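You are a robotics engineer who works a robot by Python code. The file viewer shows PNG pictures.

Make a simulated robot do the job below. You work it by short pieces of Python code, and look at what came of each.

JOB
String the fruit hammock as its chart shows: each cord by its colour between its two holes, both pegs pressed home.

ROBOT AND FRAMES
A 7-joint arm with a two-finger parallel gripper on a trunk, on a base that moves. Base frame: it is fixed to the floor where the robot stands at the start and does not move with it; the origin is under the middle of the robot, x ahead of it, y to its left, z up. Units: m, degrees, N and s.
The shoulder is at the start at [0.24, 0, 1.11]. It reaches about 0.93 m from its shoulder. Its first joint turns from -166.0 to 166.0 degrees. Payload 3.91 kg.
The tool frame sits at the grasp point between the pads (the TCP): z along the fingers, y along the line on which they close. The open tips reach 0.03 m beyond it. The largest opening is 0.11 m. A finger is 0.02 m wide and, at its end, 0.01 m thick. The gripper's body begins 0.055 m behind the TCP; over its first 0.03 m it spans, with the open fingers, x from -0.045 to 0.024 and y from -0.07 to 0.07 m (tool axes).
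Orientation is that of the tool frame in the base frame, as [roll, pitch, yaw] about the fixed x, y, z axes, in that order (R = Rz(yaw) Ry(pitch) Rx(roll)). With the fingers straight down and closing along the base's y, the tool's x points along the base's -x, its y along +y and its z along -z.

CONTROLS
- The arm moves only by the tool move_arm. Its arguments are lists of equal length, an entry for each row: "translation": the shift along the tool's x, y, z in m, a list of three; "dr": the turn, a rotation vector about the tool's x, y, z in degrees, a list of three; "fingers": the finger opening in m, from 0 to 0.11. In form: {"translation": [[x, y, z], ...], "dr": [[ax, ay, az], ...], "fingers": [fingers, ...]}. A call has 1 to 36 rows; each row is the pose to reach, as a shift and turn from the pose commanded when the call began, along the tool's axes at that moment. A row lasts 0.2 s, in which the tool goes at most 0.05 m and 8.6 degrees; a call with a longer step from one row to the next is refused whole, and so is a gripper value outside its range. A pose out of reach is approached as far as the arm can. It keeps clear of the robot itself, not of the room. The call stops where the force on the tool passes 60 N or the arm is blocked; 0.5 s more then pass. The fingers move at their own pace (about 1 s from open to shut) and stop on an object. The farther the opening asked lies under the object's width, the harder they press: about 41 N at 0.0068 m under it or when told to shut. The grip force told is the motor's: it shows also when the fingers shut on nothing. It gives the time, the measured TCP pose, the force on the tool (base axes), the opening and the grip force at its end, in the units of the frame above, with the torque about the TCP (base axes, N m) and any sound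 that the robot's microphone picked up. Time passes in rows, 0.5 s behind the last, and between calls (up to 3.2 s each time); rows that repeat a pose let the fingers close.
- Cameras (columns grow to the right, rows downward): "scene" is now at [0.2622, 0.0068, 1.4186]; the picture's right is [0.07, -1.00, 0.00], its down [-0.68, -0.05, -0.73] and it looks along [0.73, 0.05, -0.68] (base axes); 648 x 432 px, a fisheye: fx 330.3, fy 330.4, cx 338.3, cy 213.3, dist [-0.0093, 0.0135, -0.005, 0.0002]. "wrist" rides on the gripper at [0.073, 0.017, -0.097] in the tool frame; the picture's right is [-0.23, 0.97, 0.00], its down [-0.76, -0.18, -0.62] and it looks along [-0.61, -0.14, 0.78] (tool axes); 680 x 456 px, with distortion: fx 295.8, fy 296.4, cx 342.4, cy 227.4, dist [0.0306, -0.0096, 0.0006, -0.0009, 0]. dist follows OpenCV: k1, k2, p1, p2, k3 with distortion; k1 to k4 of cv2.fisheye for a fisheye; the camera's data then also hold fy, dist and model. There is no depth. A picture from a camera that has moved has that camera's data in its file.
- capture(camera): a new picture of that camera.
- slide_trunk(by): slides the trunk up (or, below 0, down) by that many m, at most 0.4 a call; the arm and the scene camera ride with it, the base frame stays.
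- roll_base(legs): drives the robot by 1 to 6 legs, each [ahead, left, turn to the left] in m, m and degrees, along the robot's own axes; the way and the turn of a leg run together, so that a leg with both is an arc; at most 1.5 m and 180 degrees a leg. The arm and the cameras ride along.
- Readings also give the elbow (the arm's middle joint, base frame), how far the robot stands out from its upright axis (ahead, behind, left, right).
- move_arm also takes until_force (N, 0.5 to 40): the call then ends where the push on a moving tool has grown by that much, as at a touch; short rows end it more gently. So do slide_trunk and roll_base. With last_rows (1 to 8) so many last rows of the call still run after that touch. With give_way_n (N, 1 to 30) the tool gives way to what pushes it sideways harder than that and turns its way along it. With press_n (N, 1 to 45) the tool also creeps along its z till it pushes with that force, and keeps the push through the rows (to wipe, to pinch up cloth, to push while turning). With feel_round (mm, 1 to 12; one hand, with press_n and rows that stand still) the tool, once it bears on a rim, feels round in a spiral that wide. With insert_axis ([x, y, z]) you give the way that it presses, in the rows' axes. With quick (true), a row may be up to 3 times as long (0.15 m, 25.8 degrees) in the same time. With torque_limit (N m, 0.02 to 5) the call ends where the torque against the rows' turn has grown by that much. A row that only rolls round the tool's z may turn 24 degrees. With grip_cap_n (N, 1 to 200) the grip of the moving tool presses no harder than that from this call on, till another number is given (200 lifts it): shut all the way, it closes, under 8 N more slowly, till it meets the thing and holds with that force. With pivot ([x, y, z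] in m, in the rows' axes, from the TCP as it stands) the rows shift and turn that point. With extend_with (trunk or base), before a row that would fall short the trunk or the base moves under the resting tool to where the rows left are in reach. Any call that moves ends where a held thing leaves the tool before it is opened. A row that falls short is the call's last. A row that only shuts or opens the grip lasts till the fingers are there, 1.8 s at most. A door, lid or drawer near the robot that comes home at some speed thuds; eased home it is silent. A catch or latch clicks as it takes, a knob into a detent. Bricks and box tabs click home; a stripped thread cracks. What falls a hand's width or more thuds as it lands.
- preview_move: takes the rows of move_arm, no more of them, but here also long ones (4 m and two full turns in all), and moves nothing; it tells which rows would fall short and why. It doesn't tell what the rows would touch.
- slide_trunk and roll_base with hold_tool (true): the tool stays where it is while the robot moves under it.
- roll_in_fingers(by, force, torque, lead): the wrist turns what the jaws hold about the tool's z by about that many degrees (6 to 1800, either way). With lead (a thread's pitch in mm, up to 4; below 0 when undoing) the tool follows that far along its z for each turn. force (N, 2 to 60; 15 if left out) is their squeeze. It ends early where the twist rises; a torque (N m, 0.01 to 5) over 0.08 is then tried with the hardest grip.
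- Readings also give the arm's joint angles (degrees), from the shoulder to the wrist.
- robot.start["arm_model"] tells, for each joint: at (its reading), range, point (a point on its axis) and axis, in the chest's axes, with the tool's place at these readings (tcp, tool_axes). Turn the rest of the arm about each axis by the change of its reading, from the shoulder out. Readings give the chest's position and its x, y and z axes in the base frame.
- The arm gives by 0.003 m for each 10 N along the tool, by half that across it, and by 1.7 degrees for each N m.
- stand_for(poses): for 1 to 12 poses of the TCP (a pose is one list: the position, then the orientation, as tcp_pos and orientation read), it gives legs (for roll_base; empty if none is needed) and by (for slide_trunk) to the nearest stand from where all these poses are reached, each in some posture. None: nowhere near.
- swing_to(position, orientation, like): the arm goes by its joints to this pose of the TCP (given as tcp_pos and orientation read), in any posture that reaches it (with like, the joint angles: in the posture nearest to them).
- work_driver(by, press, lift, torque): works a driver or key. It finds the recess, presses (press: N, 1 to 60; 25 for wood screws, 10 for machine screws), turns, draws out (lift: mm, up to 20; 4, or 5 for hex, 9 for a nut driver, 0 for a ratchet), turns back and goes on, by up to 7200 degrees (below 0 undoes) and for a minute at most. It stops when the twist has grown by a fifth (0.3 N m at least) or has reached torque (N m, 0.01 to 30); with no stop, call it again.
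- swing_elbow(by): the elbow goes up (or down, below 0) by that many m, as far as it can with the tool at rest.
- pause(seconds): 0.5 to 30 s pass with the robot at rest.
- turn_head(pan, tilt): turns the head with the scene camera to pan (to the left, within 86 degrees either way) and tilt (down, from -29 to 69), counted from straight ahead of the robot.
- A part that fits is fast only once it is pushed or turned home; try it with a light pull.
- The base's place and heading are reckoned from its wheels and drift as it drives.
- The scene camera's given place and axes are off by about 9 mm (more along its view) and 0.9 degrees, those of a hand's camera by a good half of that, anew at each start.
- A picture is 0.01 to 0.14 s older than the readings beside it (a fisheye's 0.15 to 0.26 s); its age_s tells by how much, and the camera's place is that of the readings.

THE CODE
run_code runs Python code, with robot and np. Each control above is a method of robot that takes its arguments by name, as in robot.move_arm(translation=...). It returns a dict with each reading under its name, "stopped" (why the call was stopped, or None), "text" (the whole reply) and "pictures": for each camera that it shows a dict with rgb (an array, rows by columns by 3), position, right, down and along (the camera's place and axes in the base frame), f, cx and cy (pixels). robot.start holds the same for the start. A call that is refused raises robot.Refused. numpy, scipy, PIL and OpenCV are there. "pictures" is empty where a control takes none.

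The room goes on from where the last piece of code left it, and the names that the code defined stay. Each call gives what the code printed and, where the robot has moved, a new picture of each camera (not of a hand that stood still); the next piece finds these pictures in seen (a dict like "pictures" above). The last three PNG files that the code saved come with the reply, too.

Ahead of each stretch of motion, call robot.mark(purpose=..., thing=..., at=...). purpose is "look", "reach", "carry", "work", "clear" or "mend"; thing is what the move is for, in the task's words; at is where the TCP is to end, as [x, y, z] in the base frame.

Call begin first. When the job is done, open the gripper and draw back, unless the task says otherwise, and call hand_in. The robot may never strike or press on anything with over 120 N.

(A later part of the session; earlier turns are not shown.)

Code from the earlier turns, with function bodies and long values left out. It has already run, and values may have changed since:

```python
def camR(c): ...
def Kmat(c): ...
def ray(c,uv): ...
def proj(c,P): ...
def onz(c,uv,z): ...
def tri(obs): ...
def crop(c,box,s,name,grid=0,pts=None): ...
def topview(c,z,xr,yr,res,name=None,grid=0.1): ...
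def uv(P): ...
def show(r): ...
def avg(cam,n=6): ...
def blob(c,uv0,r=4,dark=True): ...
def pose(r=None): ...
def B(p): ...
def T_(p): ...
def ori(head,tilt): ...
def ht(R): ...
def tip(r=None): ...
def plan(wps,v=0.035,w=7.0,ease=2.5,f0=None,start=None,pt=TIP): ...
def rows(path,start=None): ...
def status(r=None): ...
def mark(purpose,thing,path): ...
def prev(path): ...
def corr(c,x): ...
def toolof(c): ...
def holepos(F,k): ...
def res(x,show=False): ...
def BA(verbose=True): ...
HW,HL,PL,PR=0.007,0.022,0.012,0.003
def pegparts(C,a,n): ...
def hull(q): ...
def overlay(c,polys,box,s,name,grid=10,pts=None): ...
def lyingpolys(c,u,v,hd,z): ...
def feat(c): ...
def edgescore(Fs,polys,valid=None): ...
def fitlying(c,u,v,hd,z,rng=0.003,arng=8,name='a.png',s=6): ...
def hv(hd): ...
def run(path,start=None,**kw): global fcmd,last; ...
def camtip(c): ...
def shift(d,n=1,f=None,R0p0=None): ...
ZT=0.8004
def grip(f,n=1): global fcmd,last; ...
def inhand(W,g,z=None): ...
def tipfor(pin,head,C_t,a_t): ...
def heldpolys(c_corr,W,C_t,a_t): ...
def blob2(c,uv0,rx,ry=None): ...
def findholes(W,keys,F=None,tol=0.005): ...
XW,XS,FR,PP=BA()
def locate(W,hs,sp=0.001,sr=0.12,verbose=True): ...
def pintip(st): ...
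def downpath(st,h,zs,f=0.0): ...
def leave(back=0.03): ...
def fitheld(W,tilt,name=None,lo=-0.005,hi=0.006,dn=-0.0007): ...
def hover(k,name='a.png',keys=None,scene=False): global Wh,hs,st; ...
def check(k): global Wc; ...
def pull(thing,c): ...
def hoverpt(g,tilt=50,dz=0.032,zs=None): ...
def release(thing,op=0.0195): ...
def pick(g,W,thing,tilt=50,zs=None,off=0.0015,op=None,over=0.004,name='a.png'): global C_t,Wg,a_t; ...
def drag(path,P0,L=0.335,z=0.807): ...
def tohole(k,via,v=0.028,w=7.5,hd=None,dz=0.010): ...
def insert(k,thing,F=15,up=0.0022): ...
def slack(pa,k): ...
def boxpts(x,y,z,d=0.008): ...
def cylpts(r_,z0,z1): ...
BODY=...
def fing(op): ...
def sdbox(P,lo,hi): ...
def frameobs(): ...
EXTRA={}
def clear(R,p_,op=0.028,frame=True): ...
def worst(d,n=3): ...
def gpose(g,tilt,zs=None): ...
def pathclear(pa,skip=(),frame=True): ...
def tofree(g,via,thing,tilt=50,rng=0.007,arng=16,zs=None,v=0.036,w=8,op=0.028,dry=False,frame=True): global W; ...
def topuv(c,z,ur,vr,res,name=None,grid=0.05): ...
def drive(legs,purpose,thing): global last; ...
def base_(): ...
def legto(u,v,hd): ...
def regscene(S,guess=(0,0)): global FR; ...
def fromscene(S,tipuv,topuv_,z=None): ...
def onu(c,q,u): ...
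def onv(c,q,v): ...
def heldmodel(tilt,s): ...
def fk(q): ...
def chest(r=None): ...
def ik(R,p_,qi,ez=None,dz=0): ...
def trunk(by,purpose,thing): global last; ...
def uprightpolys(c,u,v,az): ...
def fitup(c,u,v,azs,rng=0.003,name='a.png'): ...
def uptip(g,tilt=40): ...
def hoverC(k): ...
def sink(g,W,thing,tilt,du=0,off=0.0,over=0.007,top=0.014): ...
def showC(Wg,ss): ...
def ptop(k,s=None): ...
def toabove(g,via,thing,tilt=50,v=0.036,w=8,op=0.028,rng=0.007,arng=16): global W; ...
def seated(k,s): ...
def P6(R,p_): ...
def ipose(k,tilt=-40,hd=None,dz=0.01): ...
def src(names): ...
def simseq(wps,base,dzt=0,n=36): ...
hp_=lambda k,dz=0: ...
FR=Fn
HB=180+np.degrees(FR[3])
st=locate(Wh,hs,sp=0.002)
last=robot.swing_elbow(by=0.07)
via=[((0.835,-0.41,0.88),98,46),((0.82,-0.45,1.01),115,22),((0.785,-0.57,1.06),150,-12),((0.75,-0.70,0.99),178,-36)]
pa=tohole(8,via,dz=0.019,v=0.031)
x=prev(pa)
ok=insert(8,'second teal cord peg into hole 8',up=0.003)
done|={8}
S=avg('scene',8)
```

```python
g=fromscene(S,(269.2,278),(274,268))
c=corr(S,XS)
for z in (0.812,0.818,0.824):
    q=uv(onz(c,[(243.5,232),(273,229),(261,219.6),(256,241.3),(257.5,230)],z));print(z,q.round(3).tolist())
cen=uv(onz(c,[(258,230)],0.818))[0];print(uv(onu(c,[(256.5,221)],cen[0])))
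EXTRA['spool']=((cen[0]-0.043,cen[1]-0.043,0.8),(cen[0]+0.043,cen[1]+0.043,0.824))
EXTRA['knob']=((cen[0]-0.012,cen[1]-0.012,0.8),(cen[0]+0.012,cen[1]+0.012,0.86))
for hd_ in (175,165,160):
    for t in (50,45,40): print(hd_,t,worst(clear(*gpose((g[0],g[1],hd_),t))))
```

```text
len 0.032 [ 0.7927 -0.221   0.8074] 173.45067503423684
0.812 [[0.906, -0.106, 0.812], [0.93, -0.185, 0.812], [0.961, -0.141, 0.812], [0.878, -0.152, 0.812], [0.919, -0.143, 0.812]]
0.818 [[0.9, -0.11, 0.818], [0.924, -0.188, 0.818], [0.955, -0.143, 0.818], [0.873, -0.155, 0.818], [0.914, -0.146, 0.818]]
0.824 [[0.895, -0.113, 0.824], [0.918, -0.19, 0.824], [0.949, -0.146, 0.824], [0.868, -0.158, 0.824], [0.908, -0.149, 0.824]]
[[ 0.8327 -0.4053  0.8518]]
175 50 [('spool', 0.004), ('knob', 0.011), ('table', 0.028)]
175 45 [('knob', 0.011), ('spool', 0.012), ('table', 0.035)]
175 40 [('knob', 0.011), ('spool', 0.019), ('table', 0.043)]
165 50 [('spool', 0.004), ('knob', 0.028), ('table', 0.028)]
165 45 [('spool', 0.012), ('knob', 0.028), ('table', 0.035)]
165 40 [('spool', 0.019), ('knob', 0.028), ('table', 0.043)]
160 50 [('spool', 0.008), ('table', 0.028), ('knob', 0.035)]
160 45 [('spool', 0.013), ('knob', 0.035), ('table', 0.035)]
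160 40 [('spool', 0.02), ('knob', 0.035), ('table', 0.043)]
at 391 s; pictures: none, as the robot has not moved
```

```python
for t in (-40,-47): print(t,worst(clear(*ipose('F',t,dz=0.011),op=0.014),5))
gh=(g[0],g[1],167);hp=hoverpt(g)
up=tip()+[-0.006,0,0.035]
pa=plan([(up,HB,-39,0.0175),((0.745,-0.62,0.99),178,-22,0.028),((0.785,-0.40,0.97),172,18,0.028),(hp+[0.008,-0.005,0.05],167,40,0.028),(hp,167,43,0.028)],v=0.036,w=8)
pathclear(pa[3:]);prev(pa)
pb=plan([((g[0],g[1],0.807),167,43,0),((0.792,-0.225,0.88),167,38,0),((0.785,-0.255,1.04),168,18,0),((0.775,-0.29,1.115),170,2,0),((0.762,-0.38,1.122),173,-12,0),((0.835,-0.51,1.118),177,-28,0),((0.94,-0.635,1.0),HB,-47,0),(hp_('F'),HB,-47,0)],start=pa[-1][:2],v=0.031)
prev(pa+pb);print(drag(pb,(1.14,-0.265))[::2].round(3))
```

```text
-40 [('pegG', 0.008), ('pegE', 0.008), ('farbar', 0.023), ('pegD', 0.026), ('pegH', 0.026)]
-47 [('pegG', 0.008), ('pegE', 0.008), ('farbar', 0.02), ('pegD', 0.026), ('pegH', 0.026)]
clear [('knob', 0.027), ('spool', 0.048), ('table', 0.071), ('peg7', 0.077)]
21 every row is in reach
54 every row is in reach
[[ 1.126 -0.263]
 [ 1.121 -0.263]
 [ 1.107 -0.261]
 [ 1.079 -0.259]
 [ 1.035 -0.257]
 [ 0.964 -0.259]
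 [ 0.888 -0.271]
 [ 0.848 -0.296]
 [ 0.826 -0.325]
 [ 0.819 -0.361]
 [ 0.822 -0.398]
 [ 0.823 -0.4  ]
 [ 0.823 -0.4  ]
 [ 0.823 -0.4  ]
 [ 0.823 -0.4  ]
 [ 0.823 -0.4  ]]
at 391 s; pictures: scene, wrist
```

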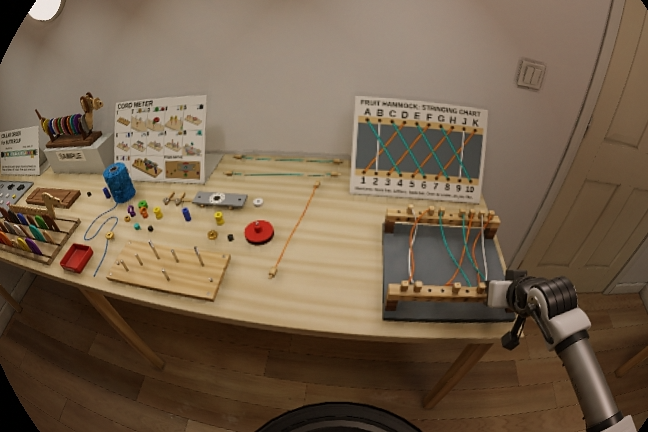

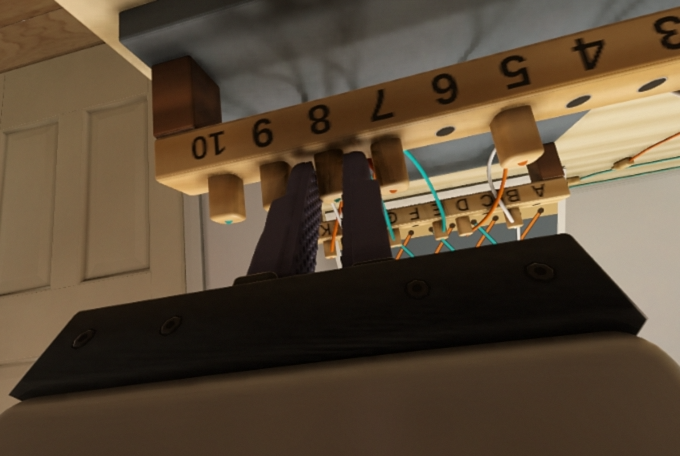

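```python
release('second teal cord peg in hole 8',0.0175)
up=tip()+[-0.006,0,0.035]
pa=plan([(up,HB,-39,0.0175),((0.745,-0.62,0.99),178,-22,0.028),((0.785,-0.40,0.97),172,18,0.028),(hp+[0.004,-0.012,0.05],167,40,0.028),(hp,167,43,0.028)],v=0.036,w=8)
pathclear(pa[3:]);x=prev(pa);assert x['text']=='every row is in reach'
mark('reach','fourth orange cord, near peg',pa);run(pa)
W=avg('wrist',4);g=fitlying(corr(W,XW),*g,ZT+HW,rng=0.007,arng=16)
```

```text
t 392.2 stop None tip [ 0.7391 -0.7223  0.895 ] head/tilt/roll [-177.3  -40.     0.1] F [ 0.9 -1.   0. ] open 0.0177 grip 0.1 q [113.5, 80.5, -94.6, 124.4, -110.0, 52.6, -164.9] elbow [ 0.231 -0.785  1.071] trunk [-0.648, 0.034]
['mean force: [-0.14, 0.04, -0.06]', "joints allow a turn about the tool's z of: [360.0, -20.0]"]
clear [('knob', 0.027), ('spool', 0.048), ('table', 0.071), ('peg7', 0.076)]
21 every row is in reach
t 396.8 stop None tip [ 0.7989 -0.2201  0.8425] head/tilt/roll [167.4  42.7  -0.2] F [0.2 0.3 1.2] open 0.028 grip 0.1 q [15.1, 82.9, -98.4, 55.7, -55.5, 102.7, -122.0] elbow [ 0.677 -0.477  1.085] trunk [-0.648, 0.034]
["joints allow a turn about the tool's z of: [310.0, -50.0]"]
peg [  0.794   -0.22   173.4156] score 0.921
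at 397 s; pictures: scene, wrist, a.png
```

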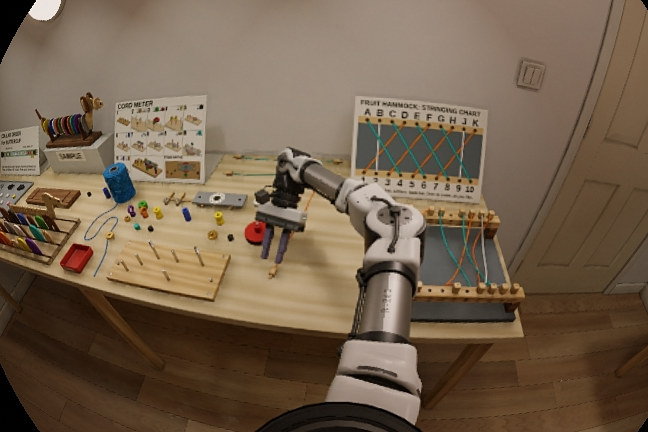

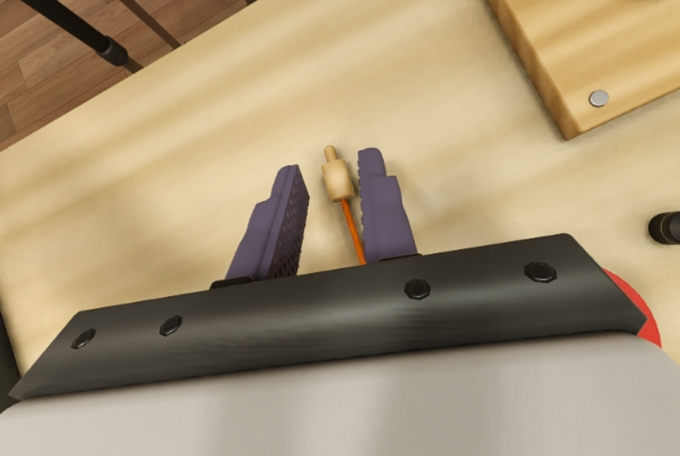

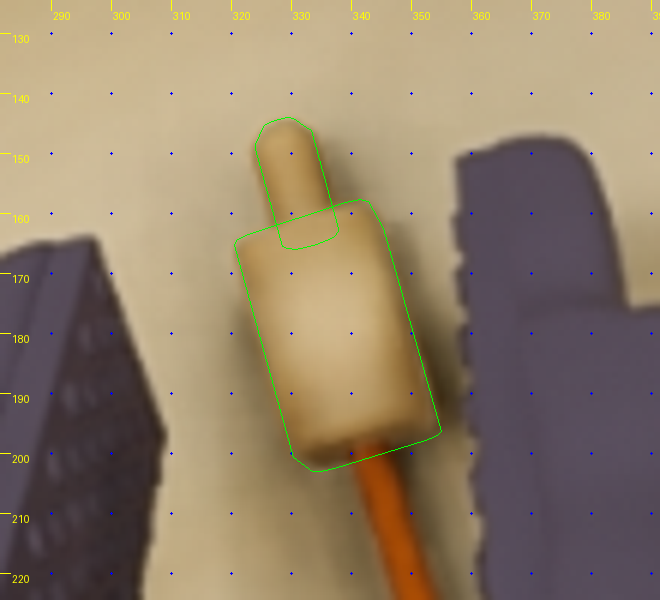

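```python
pick((g[0],g[1],168),W,'fourth orange cord, near peg',tilt=43,over=0.009,off=0.0005)
```

```text
t 399.9 stop None tip [ 0.7925 -0.2224  0.8067] head/tilt/roll [167.8  43.3   0.1] F [-0.  -0.4 -0.8] open 0.0136 grip 40.9 q [14.5, 79.7, -99.3, 53.9, -57.4, 101.4, -124.4] elbow [ 0.674 -0.474  1.064] trunk [-0.649, 0.034]
["joints allow a turn about the tool's z of: [310.0, -50.0]", 'a touch in row 9; it went on from row 10']
camtip [ 0.7926 -0.2225  0.8068]
held offset mm -0.2 score 0.326
at 400 s; pictures: scene, wrist, a.png
```

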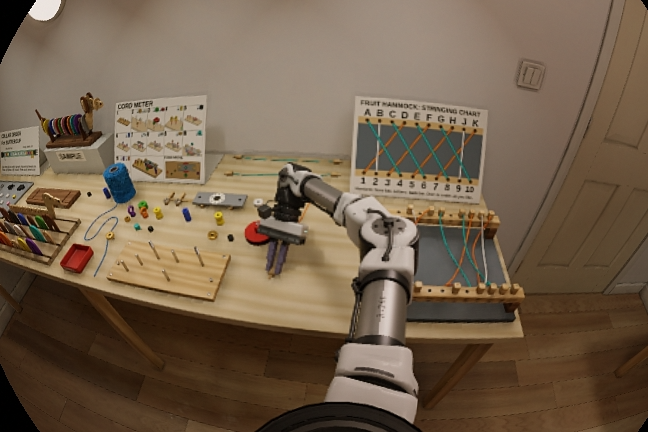

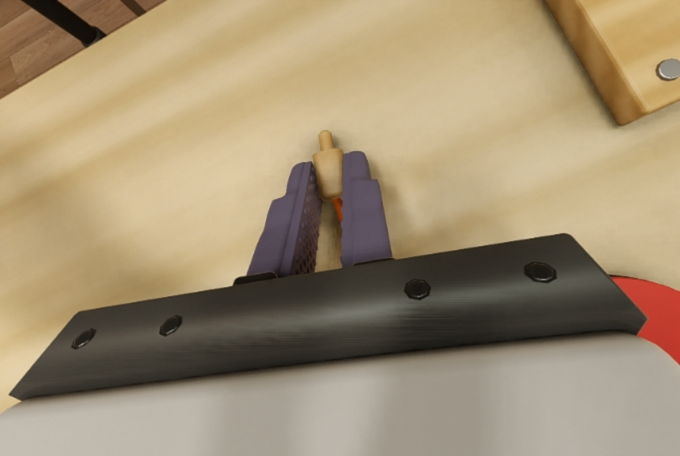

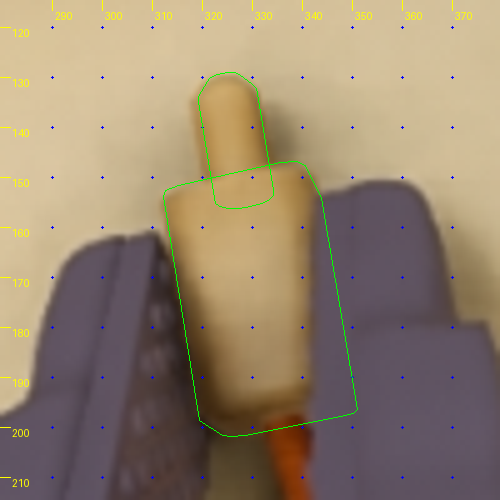

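```python
via=[((0.793,-0.226,0.88),168,38),((0.79,-0.255,1.04),169,18),((0.785,-0.29,1.115),171,2),((0.775,-0.38,1.122),174,-12),((0.845,-0.515,1.118),178,-28),((0.945,-0.638,1.0),HB,None)]
pa=tohole('F',via,dz=0.019,v=0.029);print(drag(pa,(1.14,-0.265))[-14::3].round(3));pathclear(pa[1:]);x=prev(pa);assert x['text']=='every row is in reach' and len(pa)<=36
mark('carry','fourth orange cord peg to hole F',pa);run(pa)
hover('F');S=avg('scene',4);crop(S,(250,150,530,330),4,'b.png',grid=20)
```

```text
[[ 0.83  -0.36 ]
 [ 0.833 -0.403]
 [ 0.833 -0.403]
 [ 0.833 -0.403]
 [ 0.833 -0.403]]
clear [('knob', 0.025), ('pegG', 0.03), ('pegE', 0.03), ('spool', 0.038)]
33 every row is in reach
t 406.8 stop None tip [ 0.9755 -0.6495  0.9274] head/tilt/roll [-177.2  -46.8   -0.3] F [ 0.1 -0.2 -0.5] open 0.0136 grip 41.0 q [76.0, 80.6, -88.2, 96.4, -119.0, 49.6, -152.6] elbow [ 0.46  -0.768  1.077] trunk [-0.649, 0.034]
["joints allow a turn about the tool's z of: [360.0, -70.0]"]
locate ['A', 'F'] shift mm [ 0.5  0.9 -0.8] rot [ 0.12 -0.   -0.08] rms px 0.15
pin-hole mm [-1.   4.2 21.3] axis [ 0.004 -0.004 -1.   ]
at 407 s; pictures: scene, wrist, a.png, b.png
```

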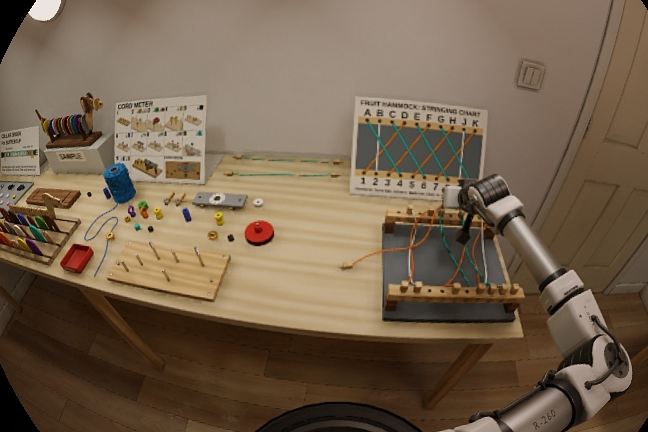

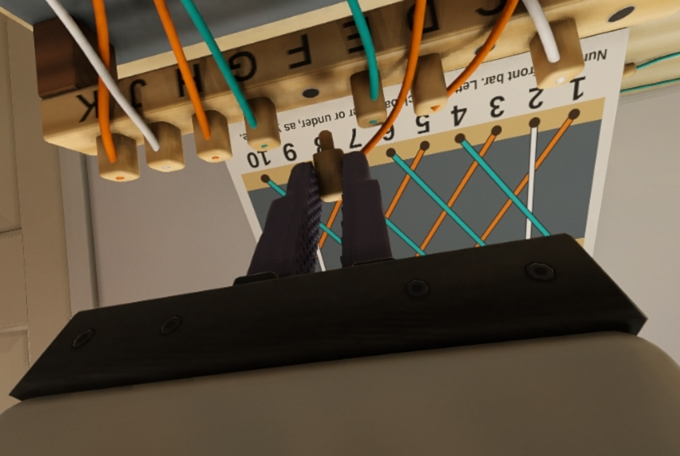

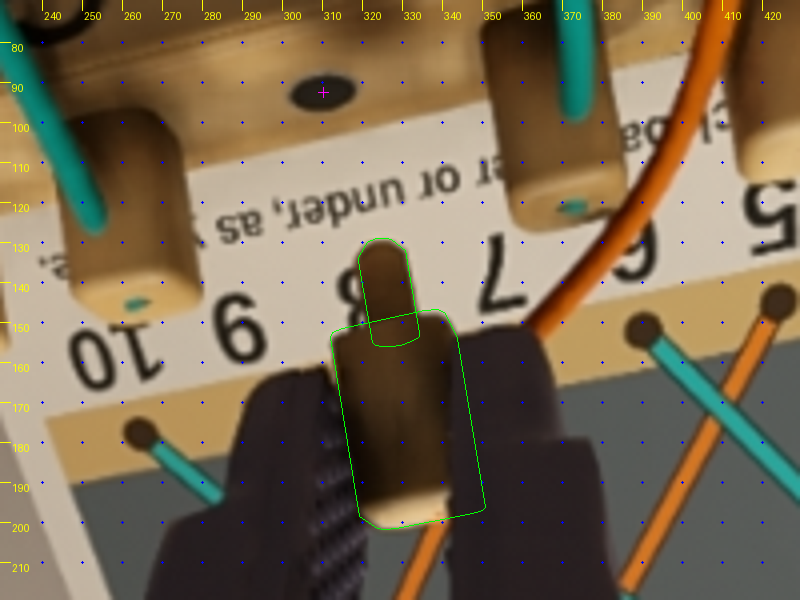

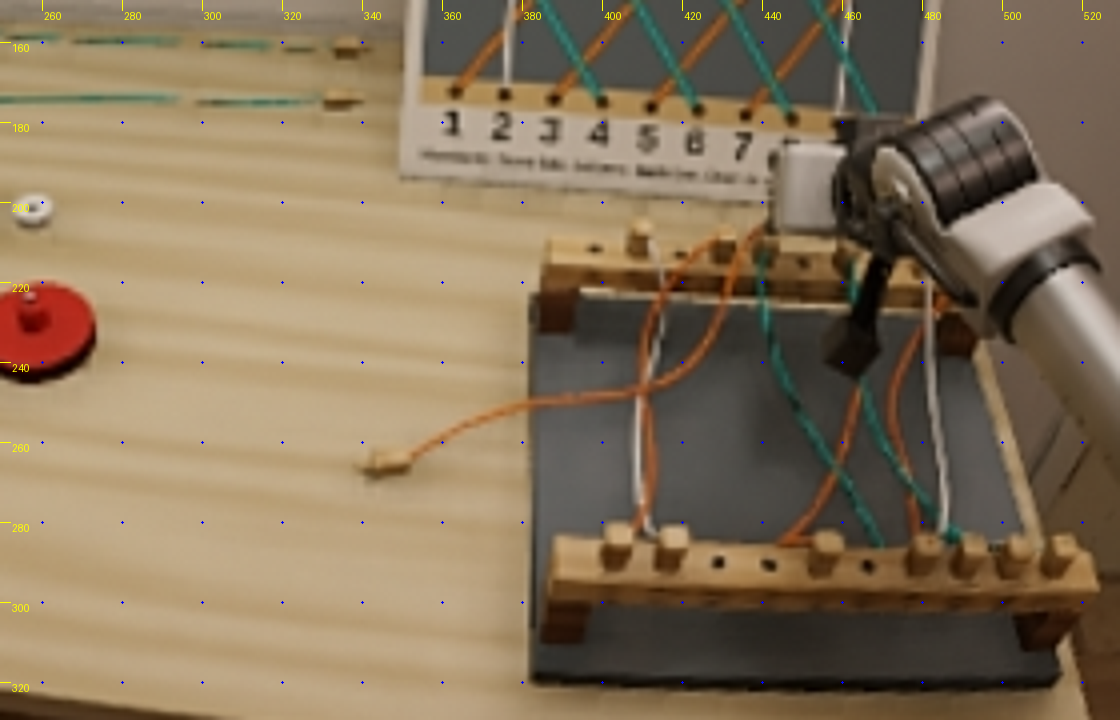

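```python
h=holepos(FR,'F')
pa=downpath(st,h,[0.017,0.012,0.0095]);mark('carry','fourth orange cord peg to hole F',pa);run(pa,st)
hover('F',keys=['A','F'])
```

```text
t 407.9 stop None tip [ 0.9777 -0.6568  0.9168] head/tilt/roll [-177.1  -46.9   -0.2] F [ 0.1 -0.   0. ] open 0.0136 grip 40.9 q [76.2, 79.8, -89.1, 95.3, -119.2, 48.4, -153.6] elbow [ 0.456 -0.77   1.072] trunk [-0.649, 0.034]
["joints allow a turn about the tool's z of: [360.0, -100.0]"]
locate ['A', 'F'] shift mm [-0.7  2.4 -1.5] rot [ 0.06  0.02 -0.  ] rms px 0.09
pin-hole mm [-0.3 -1.7  8.5] axis [ 0.002 -0.004 -1.   ]
at 408 s; pictures: scene, wrist, a.png
```

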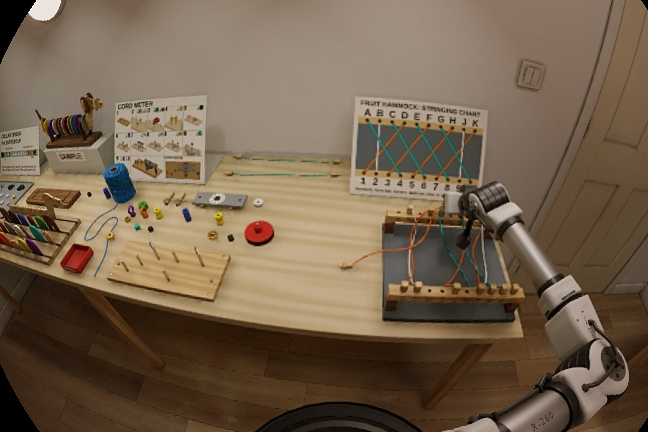

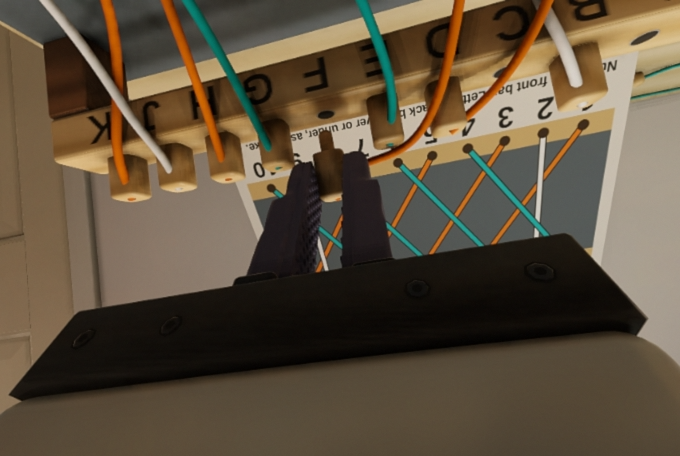

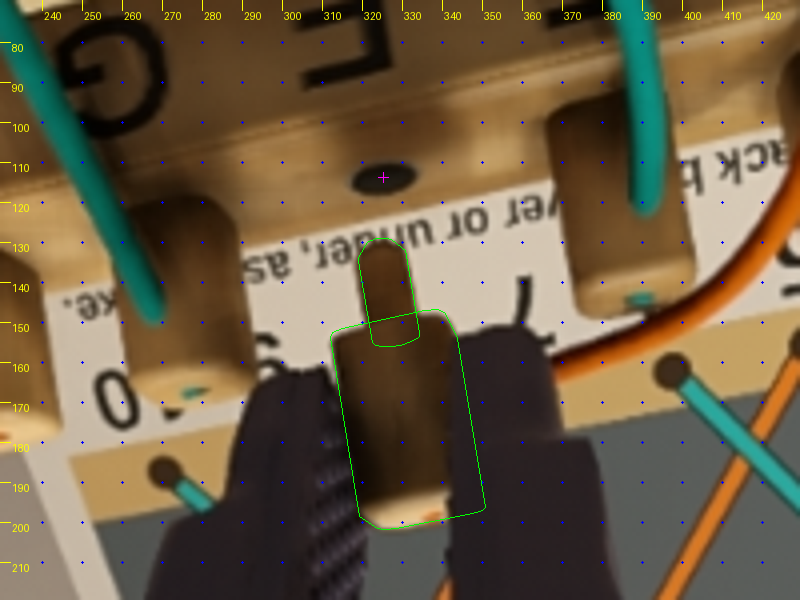

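```python
ok=insert('F','fourth orange cord peg into hole F',up=0.003);print(ok)
S=avg('scene',8);crop(S,(325,245,385,285),14,'b.png',grid=5)
```

```text
t 411.3 stop None tip [ 0.9776 -0.655   0.895 ] head/tilt/roll [-177.5  -46.8   -0.1] F [ 1.9 -2.4 -1.1] open 0.0135 grip 40.9 q [76.0, 78.3, -90.7, 94.8, -121.4, 46.9, -152.6] elbow [ 0.459 -0.768  1.061] trunk [-0.65, 0.032]
["joints allow a turn about the tool's z of: [360.0, -110.0]", 'a touch in row 11; it went on from row 15', 'heard: snap']
locate ['A'] shift mm [-0.8  1.   0.3] rot [0.02 0.   0.03] rms px 0.03
pin-hole mm [  0.7   0.  -12.6]
True
at 411 s; pictures: scene, wrist, a.png, b.png
```

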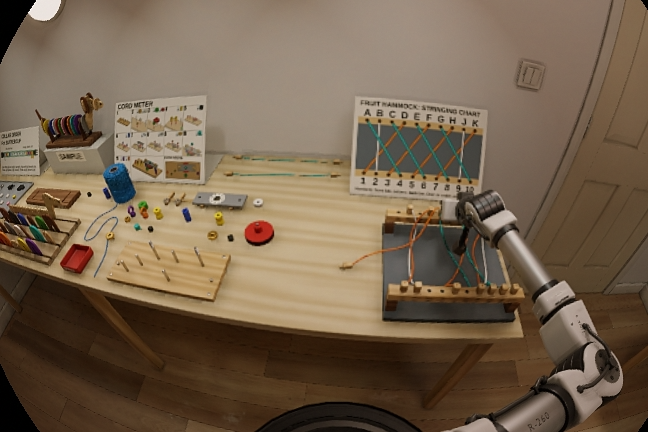

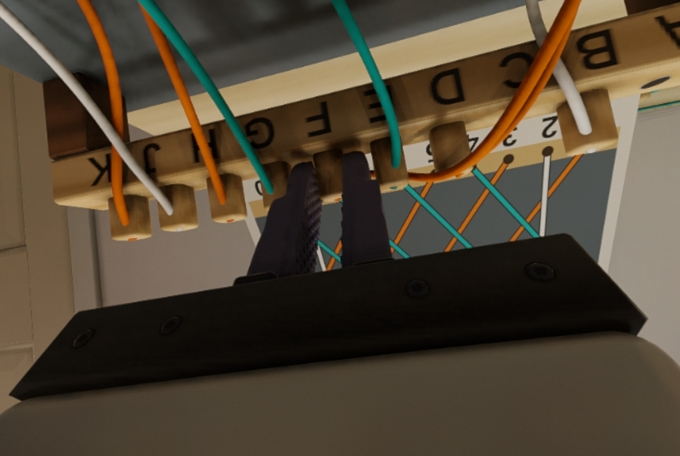

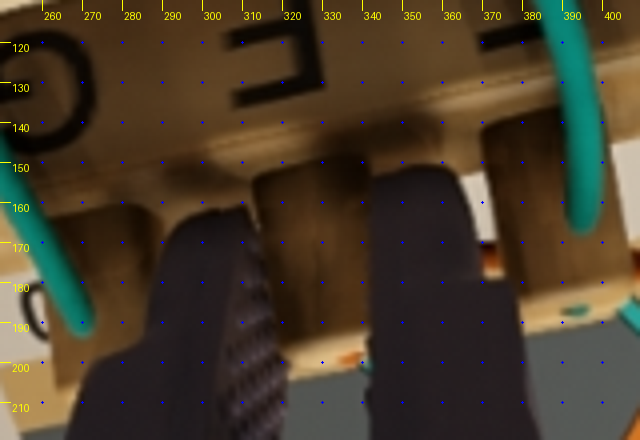

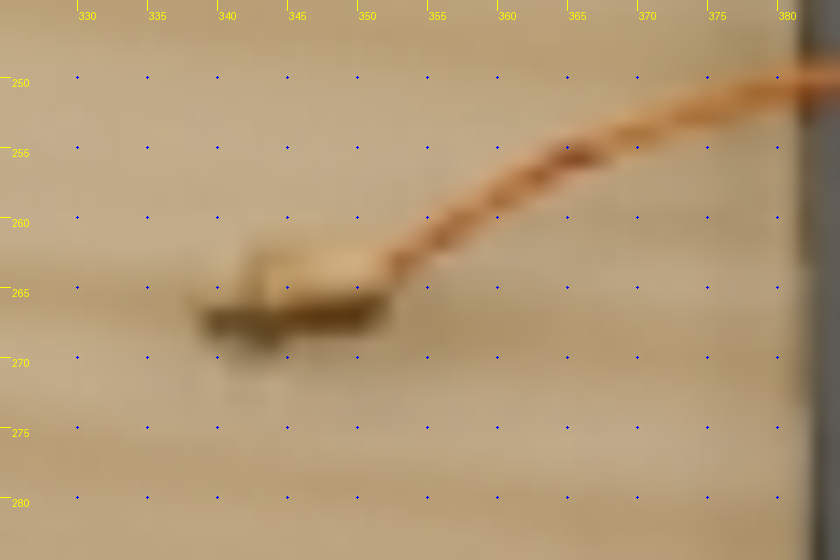

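```python
done|={'F'}
g=fromscene(S,(338,266.3),(352,264.7))
for t in (50,45,40): print(t,worst(clear(*gpose(g,t))))
via=[((0.92,-0.60,0.965),167,-26),((0.865,-0.48,0.965),130,16)]
pa=tofree(g,via,'fourth orange cord, free peg',dry=True)
```

```text
len 0.035 [ 0.8405 -0.3994  0.8074] 106.2854923327815
50 [('board', 0.017), ('farbar', 0.02), ('post2', 0.023)]
45 [('farbar', 0.022), ('post2', 0.023), ('board', 0.024)]
40 [('post2', 0.025), ('farbar', 0.025), ('board', 0.032)]
clear [('post2', 0.022), ('farbar', 0.022), ('pegB', 0.029), ('board', 0.049)]
21 every row is in reach
at 411 s; pictures: scene, wrist
```

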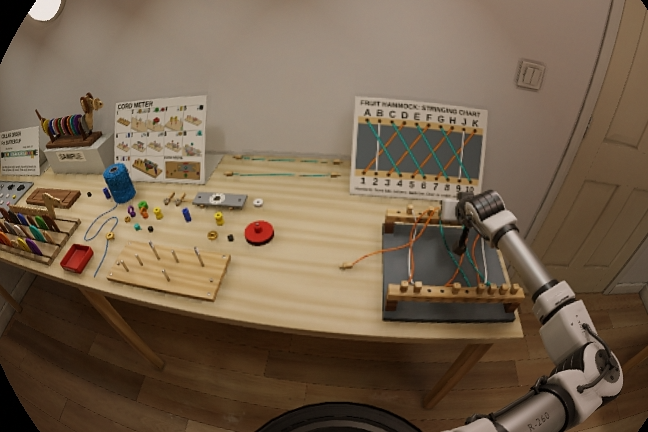

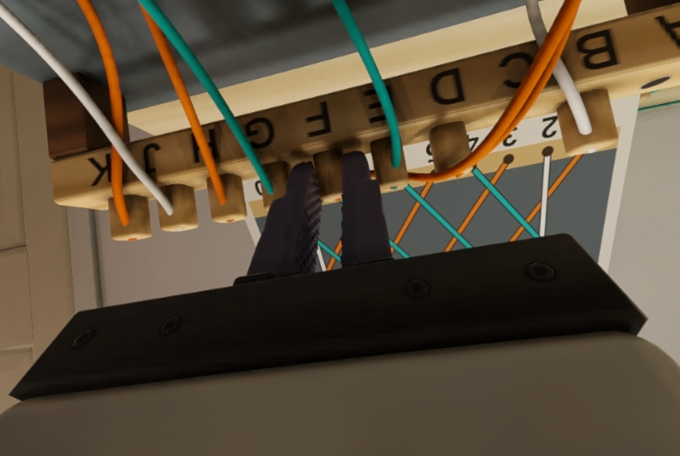

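```python
release('fourth orange cord peg in hole F',0.0175)
g=tofree((g[0],g[1],103),via,'fourth orange cord, free peg')
S=avg('scene',4);crop(S,(350,170,560,340),5,'b.png',grid=20)
```

```text
t 412.4 stop None tip [ 0.9779 -0.6525  0.8955] head/tilt/roll [-176.8  -46.8   -0.1] F [-0.1 -0.9  1. ] open 0.0176 grip 0.1 q [76.0, 78.5, -90.8, 94.8, -120.9, 46.7, -153.2] elbow [ 0.459 -0.768  1.061] trunk [-0.65, 0.032]
['mean force: [0.83, -1.83, 0.12]', "joints allow a turn about the tool's z of: [360.0, -110.0]"]
clear [('post2', 0.028), ('farbar', 0.028), ('pegB', 0.035), ('board', 0.049)]
21 every row is in reach
t 417.1 stop None tip [ 0.8423 -0.4039  0.8416] head/tilt/roll [102.8  50.2   0. ] F [-0.2  0.1  0.1] open 0.0286 grip 0.0 q [58.3, 64.8, -81.9, 79.9, -66.7, 84.4, -81.5] elbow [ 0.537 -0.686  0.989] trunk [-0.65, 0.032]
["joints allow a turn about the tool's z of: [300.0, -90.0]"]
peg [  0.8438  -0.3988 109.2932] score 0.881
at 417 s; pictures: scene, wrist, a.png, b.png
```

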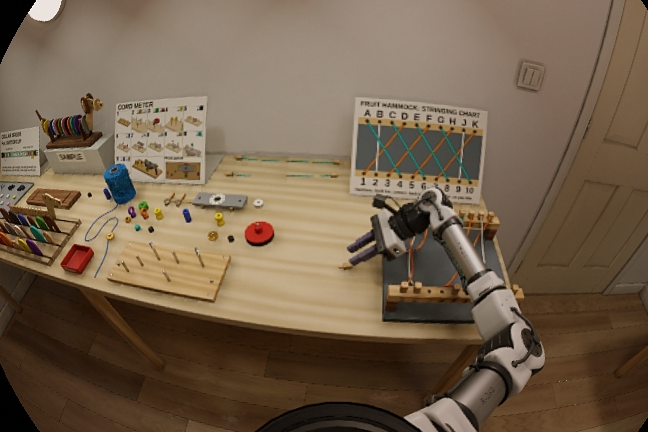

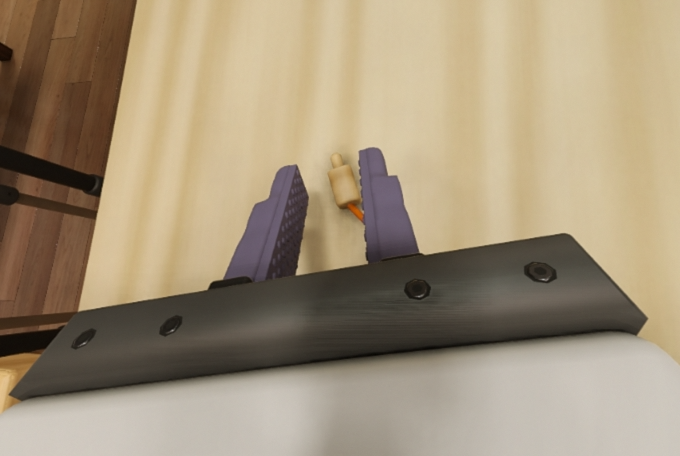

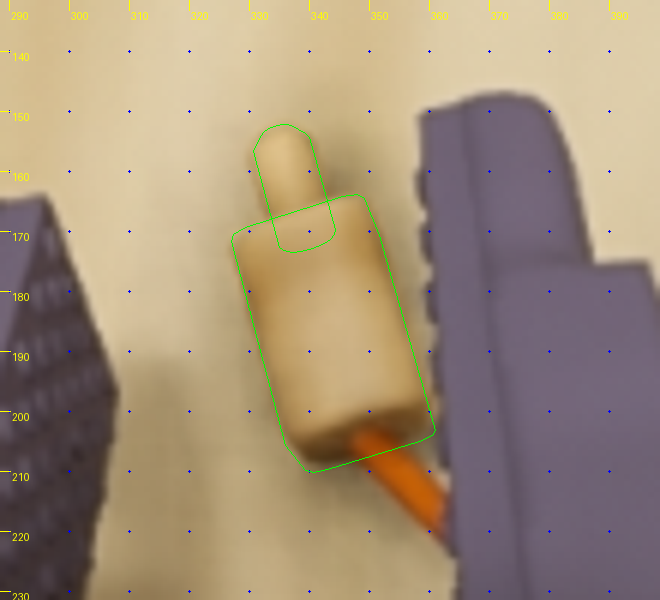

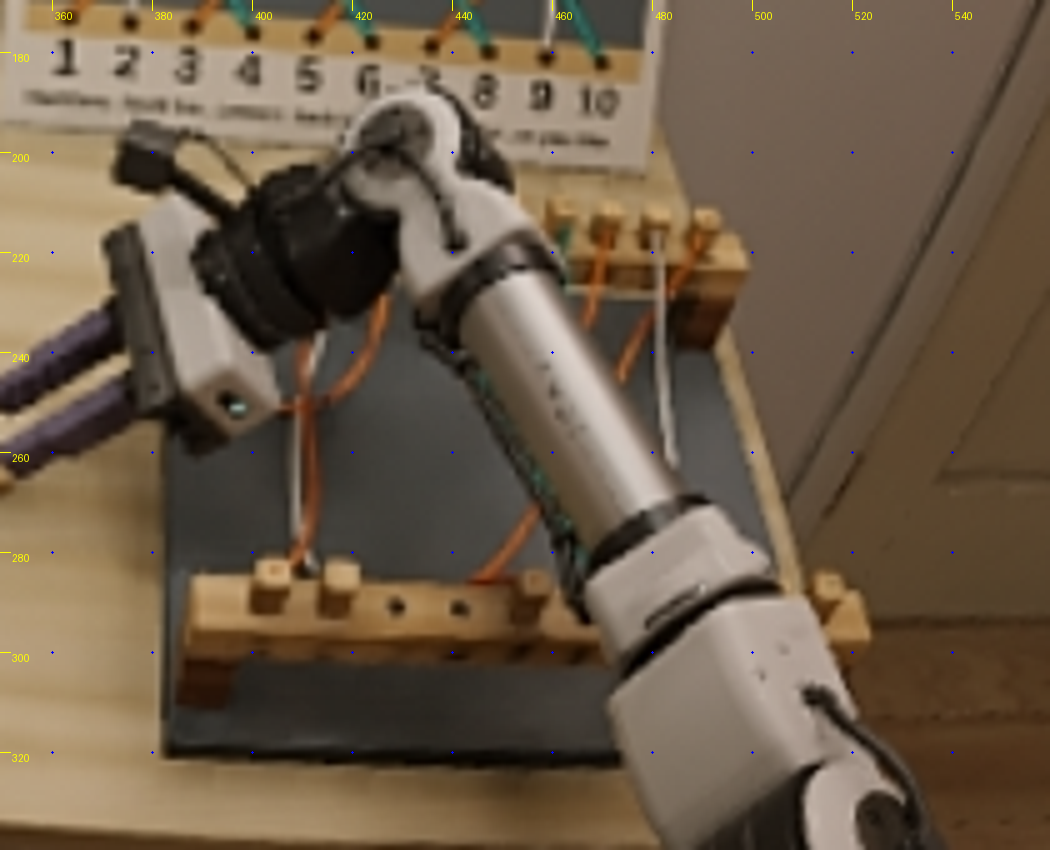

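```python
robot.mark(purpose='reach',thing='fourth orange cord, free peg',at=last['tcp_pos'])
last=robot.swing_elbow(by=0.05);status()
W=avg('wrist',4);g=fitlying(corr(W,XW),*g,ZT+HW,rng=0.003,arng=8,name=None)
print(worst(clear(*gpose((g[0],g[1],104),50))))
pick((g[0],g[1],104),W,'fourth orange cord, free peg',tilt=50,over=0.009,off=0.001)
```

```text
t 417.9 stop None tip [ 0.8425 -0.4041  0.8421] head/tilt/roll [103.   50.2  -0.1] F [-0.7  0.6 -0.4] open 0.0286 grip 0.0 q [58.8, 74.3, -92.7, 80.1, -54.8, 76.6, -85.6] elbow [ 0.545 -0.703  1.036] trunk [-0.65, 0.032]
peg [  0.8437  -0.3987 111.9513] score 0.884
[('board', 0.017), ('farbar', 0.022), ('post2', 0.023)]
t 421.0 stop None tip [ 0.8414 -0.3988  0.8075] head/tilt/roll [103.8  50.3  -0.1] F [ 0.7 -0.3 -0.4] open 0.0135 grip 41.5 q [57.5, 71.5, -94.1, 77.5, -56.5, 76.2, -88.7] elbow [ 0.55  -0.699  1.018] trunk [-0.649, 0.034]
["joints allow a turn about the tool's z of: [300.0, -90.0]", 'a touch in row 9; it went on from row 10']
camtip [ 0.8416 -0.4     0.8074]
held offset mm 1.0 score 0.243
at 421 s; pictures: scene, wrist, a.png
```

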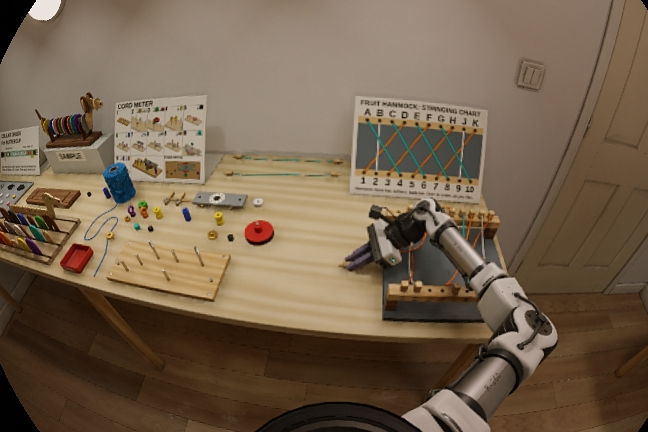

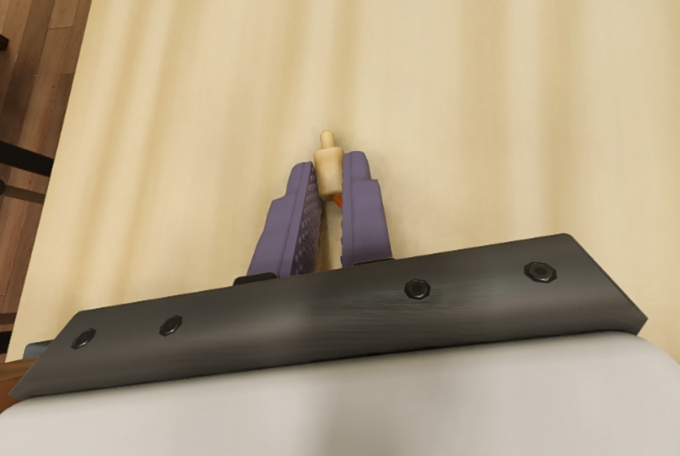

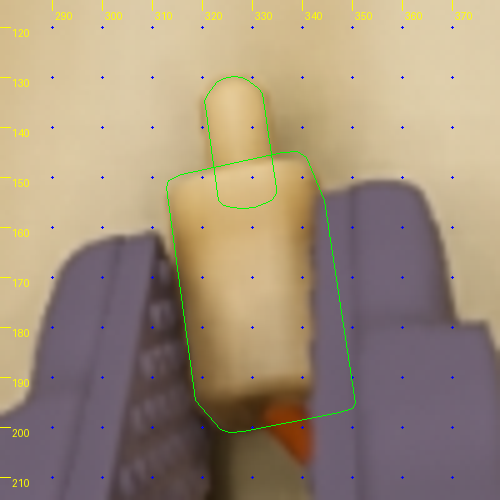

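```python
A_=holepos(FR,'F')+[0,0,0.022];d_=np.array([-0.155,0.05,0.285]);topp=A_+d_/np.linalg.norm(d_)*0.328;print(topp)
pa=plan([((0.84,-0.405,0.88),104,46,0),((0.845,-0.46,1.05),122,22,0),(topp+[0.008,0.05,-0.02],150,-5,0),(topp,162,-14,0)],v=0.028,w=7.5)
slack(pa,'F');pathclear(pa[2:]);x=prev(pa);assert x['text']=='every row is in reach'
mark('carry','fourth orange cord peg to hole 3',pa);run(pa)
S=avg('scene',6);crop(S,(350,100,560,320),4.5,'a.png',grid=20);W=avg('wrist',3);crop(W,(0,0,680,456),1.6,'b.png')
```

```text
[ 0.8213 -0.6031  1.1912]
max span 0.328
clear [('post2', 0.03), ('farbar', 0.03), ('pegB', 0.038), ('nearbar', 0.058)]
20 every row is in reach
t 425.5 stop None tip [ 0.8207 -0.6005  1.1937] head/tilt/roll [161.9 -14.2  -0.4] F [-0.5 -0.4 -0.6] open 0.0135 grip 41.6 q [73.0, 113.3, -68.0, 92.8, -75.5, 99.8, -132.6] elbow [ 0.466 -0.734  1.287] trunk [-0.649, 0.034]
["joints allow a turn about the tool's z of: [50.0, -40.0]"]
at 427 s; pictures: scene, wrist, a.png, b.png
```

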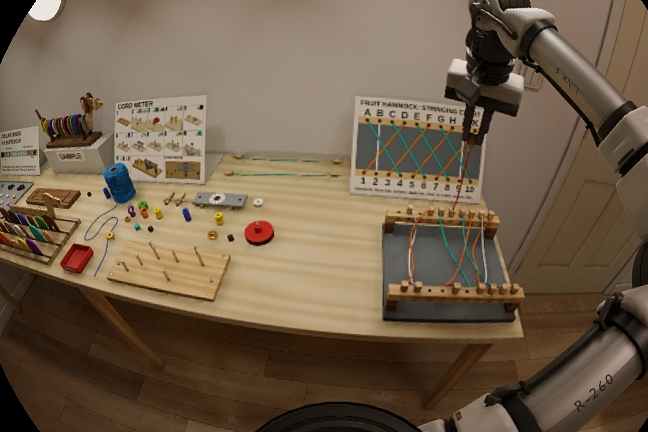

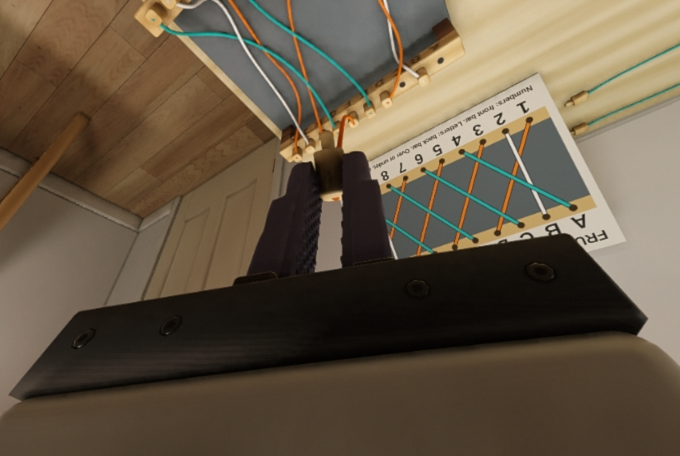

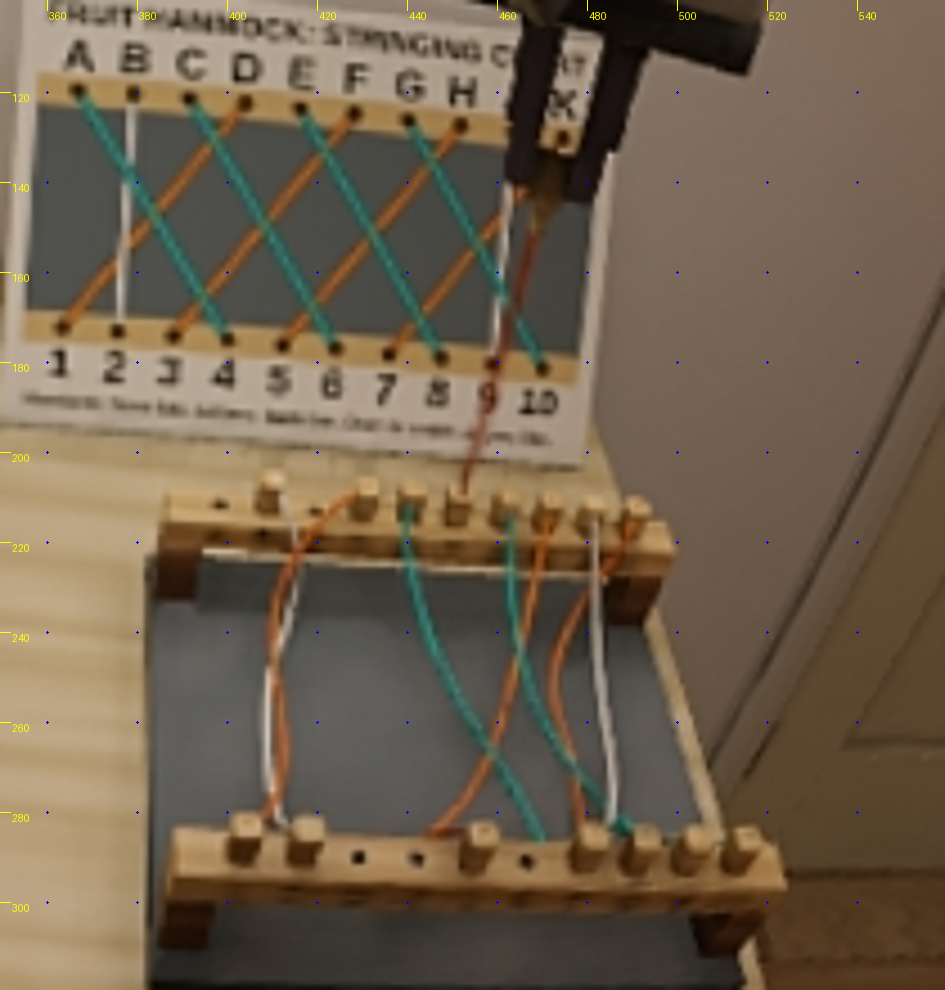

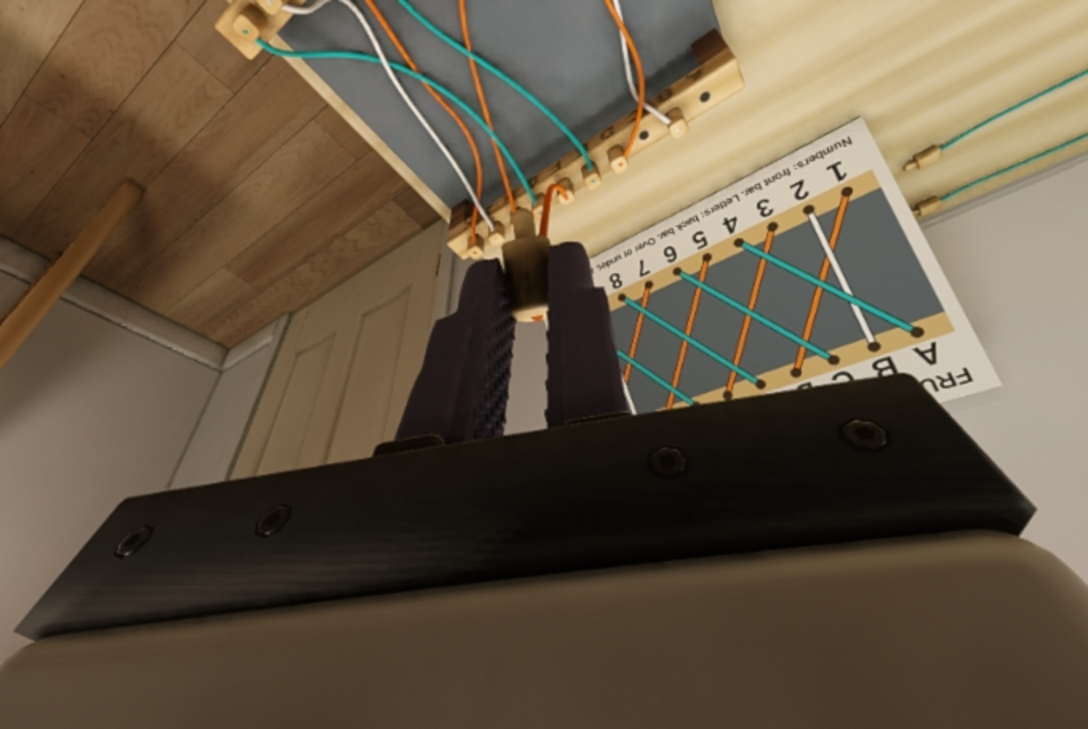

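```python
via=[((0.775,-0.592,1.08),172,-26),((0.742,-0.583,0.99),180,-37)]
pa=tohole(3,via,dz=0.018,v=0.028);slack(pa,'F');pathclear(pa[2:])
x=prev(pa+[(pa[-1][0],pa[-1][1]-[0,0,0.035],0)]);assert x['text']=='every row is in reach'
mark('carry','fourth orange cord peg to hole 3',pa);run(pa)
hover(3);S=avg('scene',4);crop(S,(350,170,560,340),5,'b.png',grid=20)
```

```text
max span 0.328
clear [('peg2', 0.032), ('peg1', 0.041), ('peg5', 0.041), ('nearbar', 0.053)]
14 every row is in reach
t 429.6 stop None tip [ 0.7341 -0.5809  0.923 ] head/tilt/roll [-176.9  -40.     0.5] F [-0.1 -1.   0.7] open 0.0135 grip 41.2 q [104.5, 81.1, -93.0, 141.7, -123.4, 63.8, -137.4] elbow [ 0.287 -0.799  1.076] trunk [-0.649, 0.034]
["joints allow a turn about the tool's z of: [360.0, -50.0]"]
locate [3, 4, 6] shift mm [-0.2  0.4 -0.3] rot [ 0.05  0.01 -0.03] rms px 0.09
pin-hole mm [ 1.2  0.9 14.6] axis [ 0.003  0.007 -1.   ]
at 430 s; pictures: scene, wrist, a.png, b.png
```

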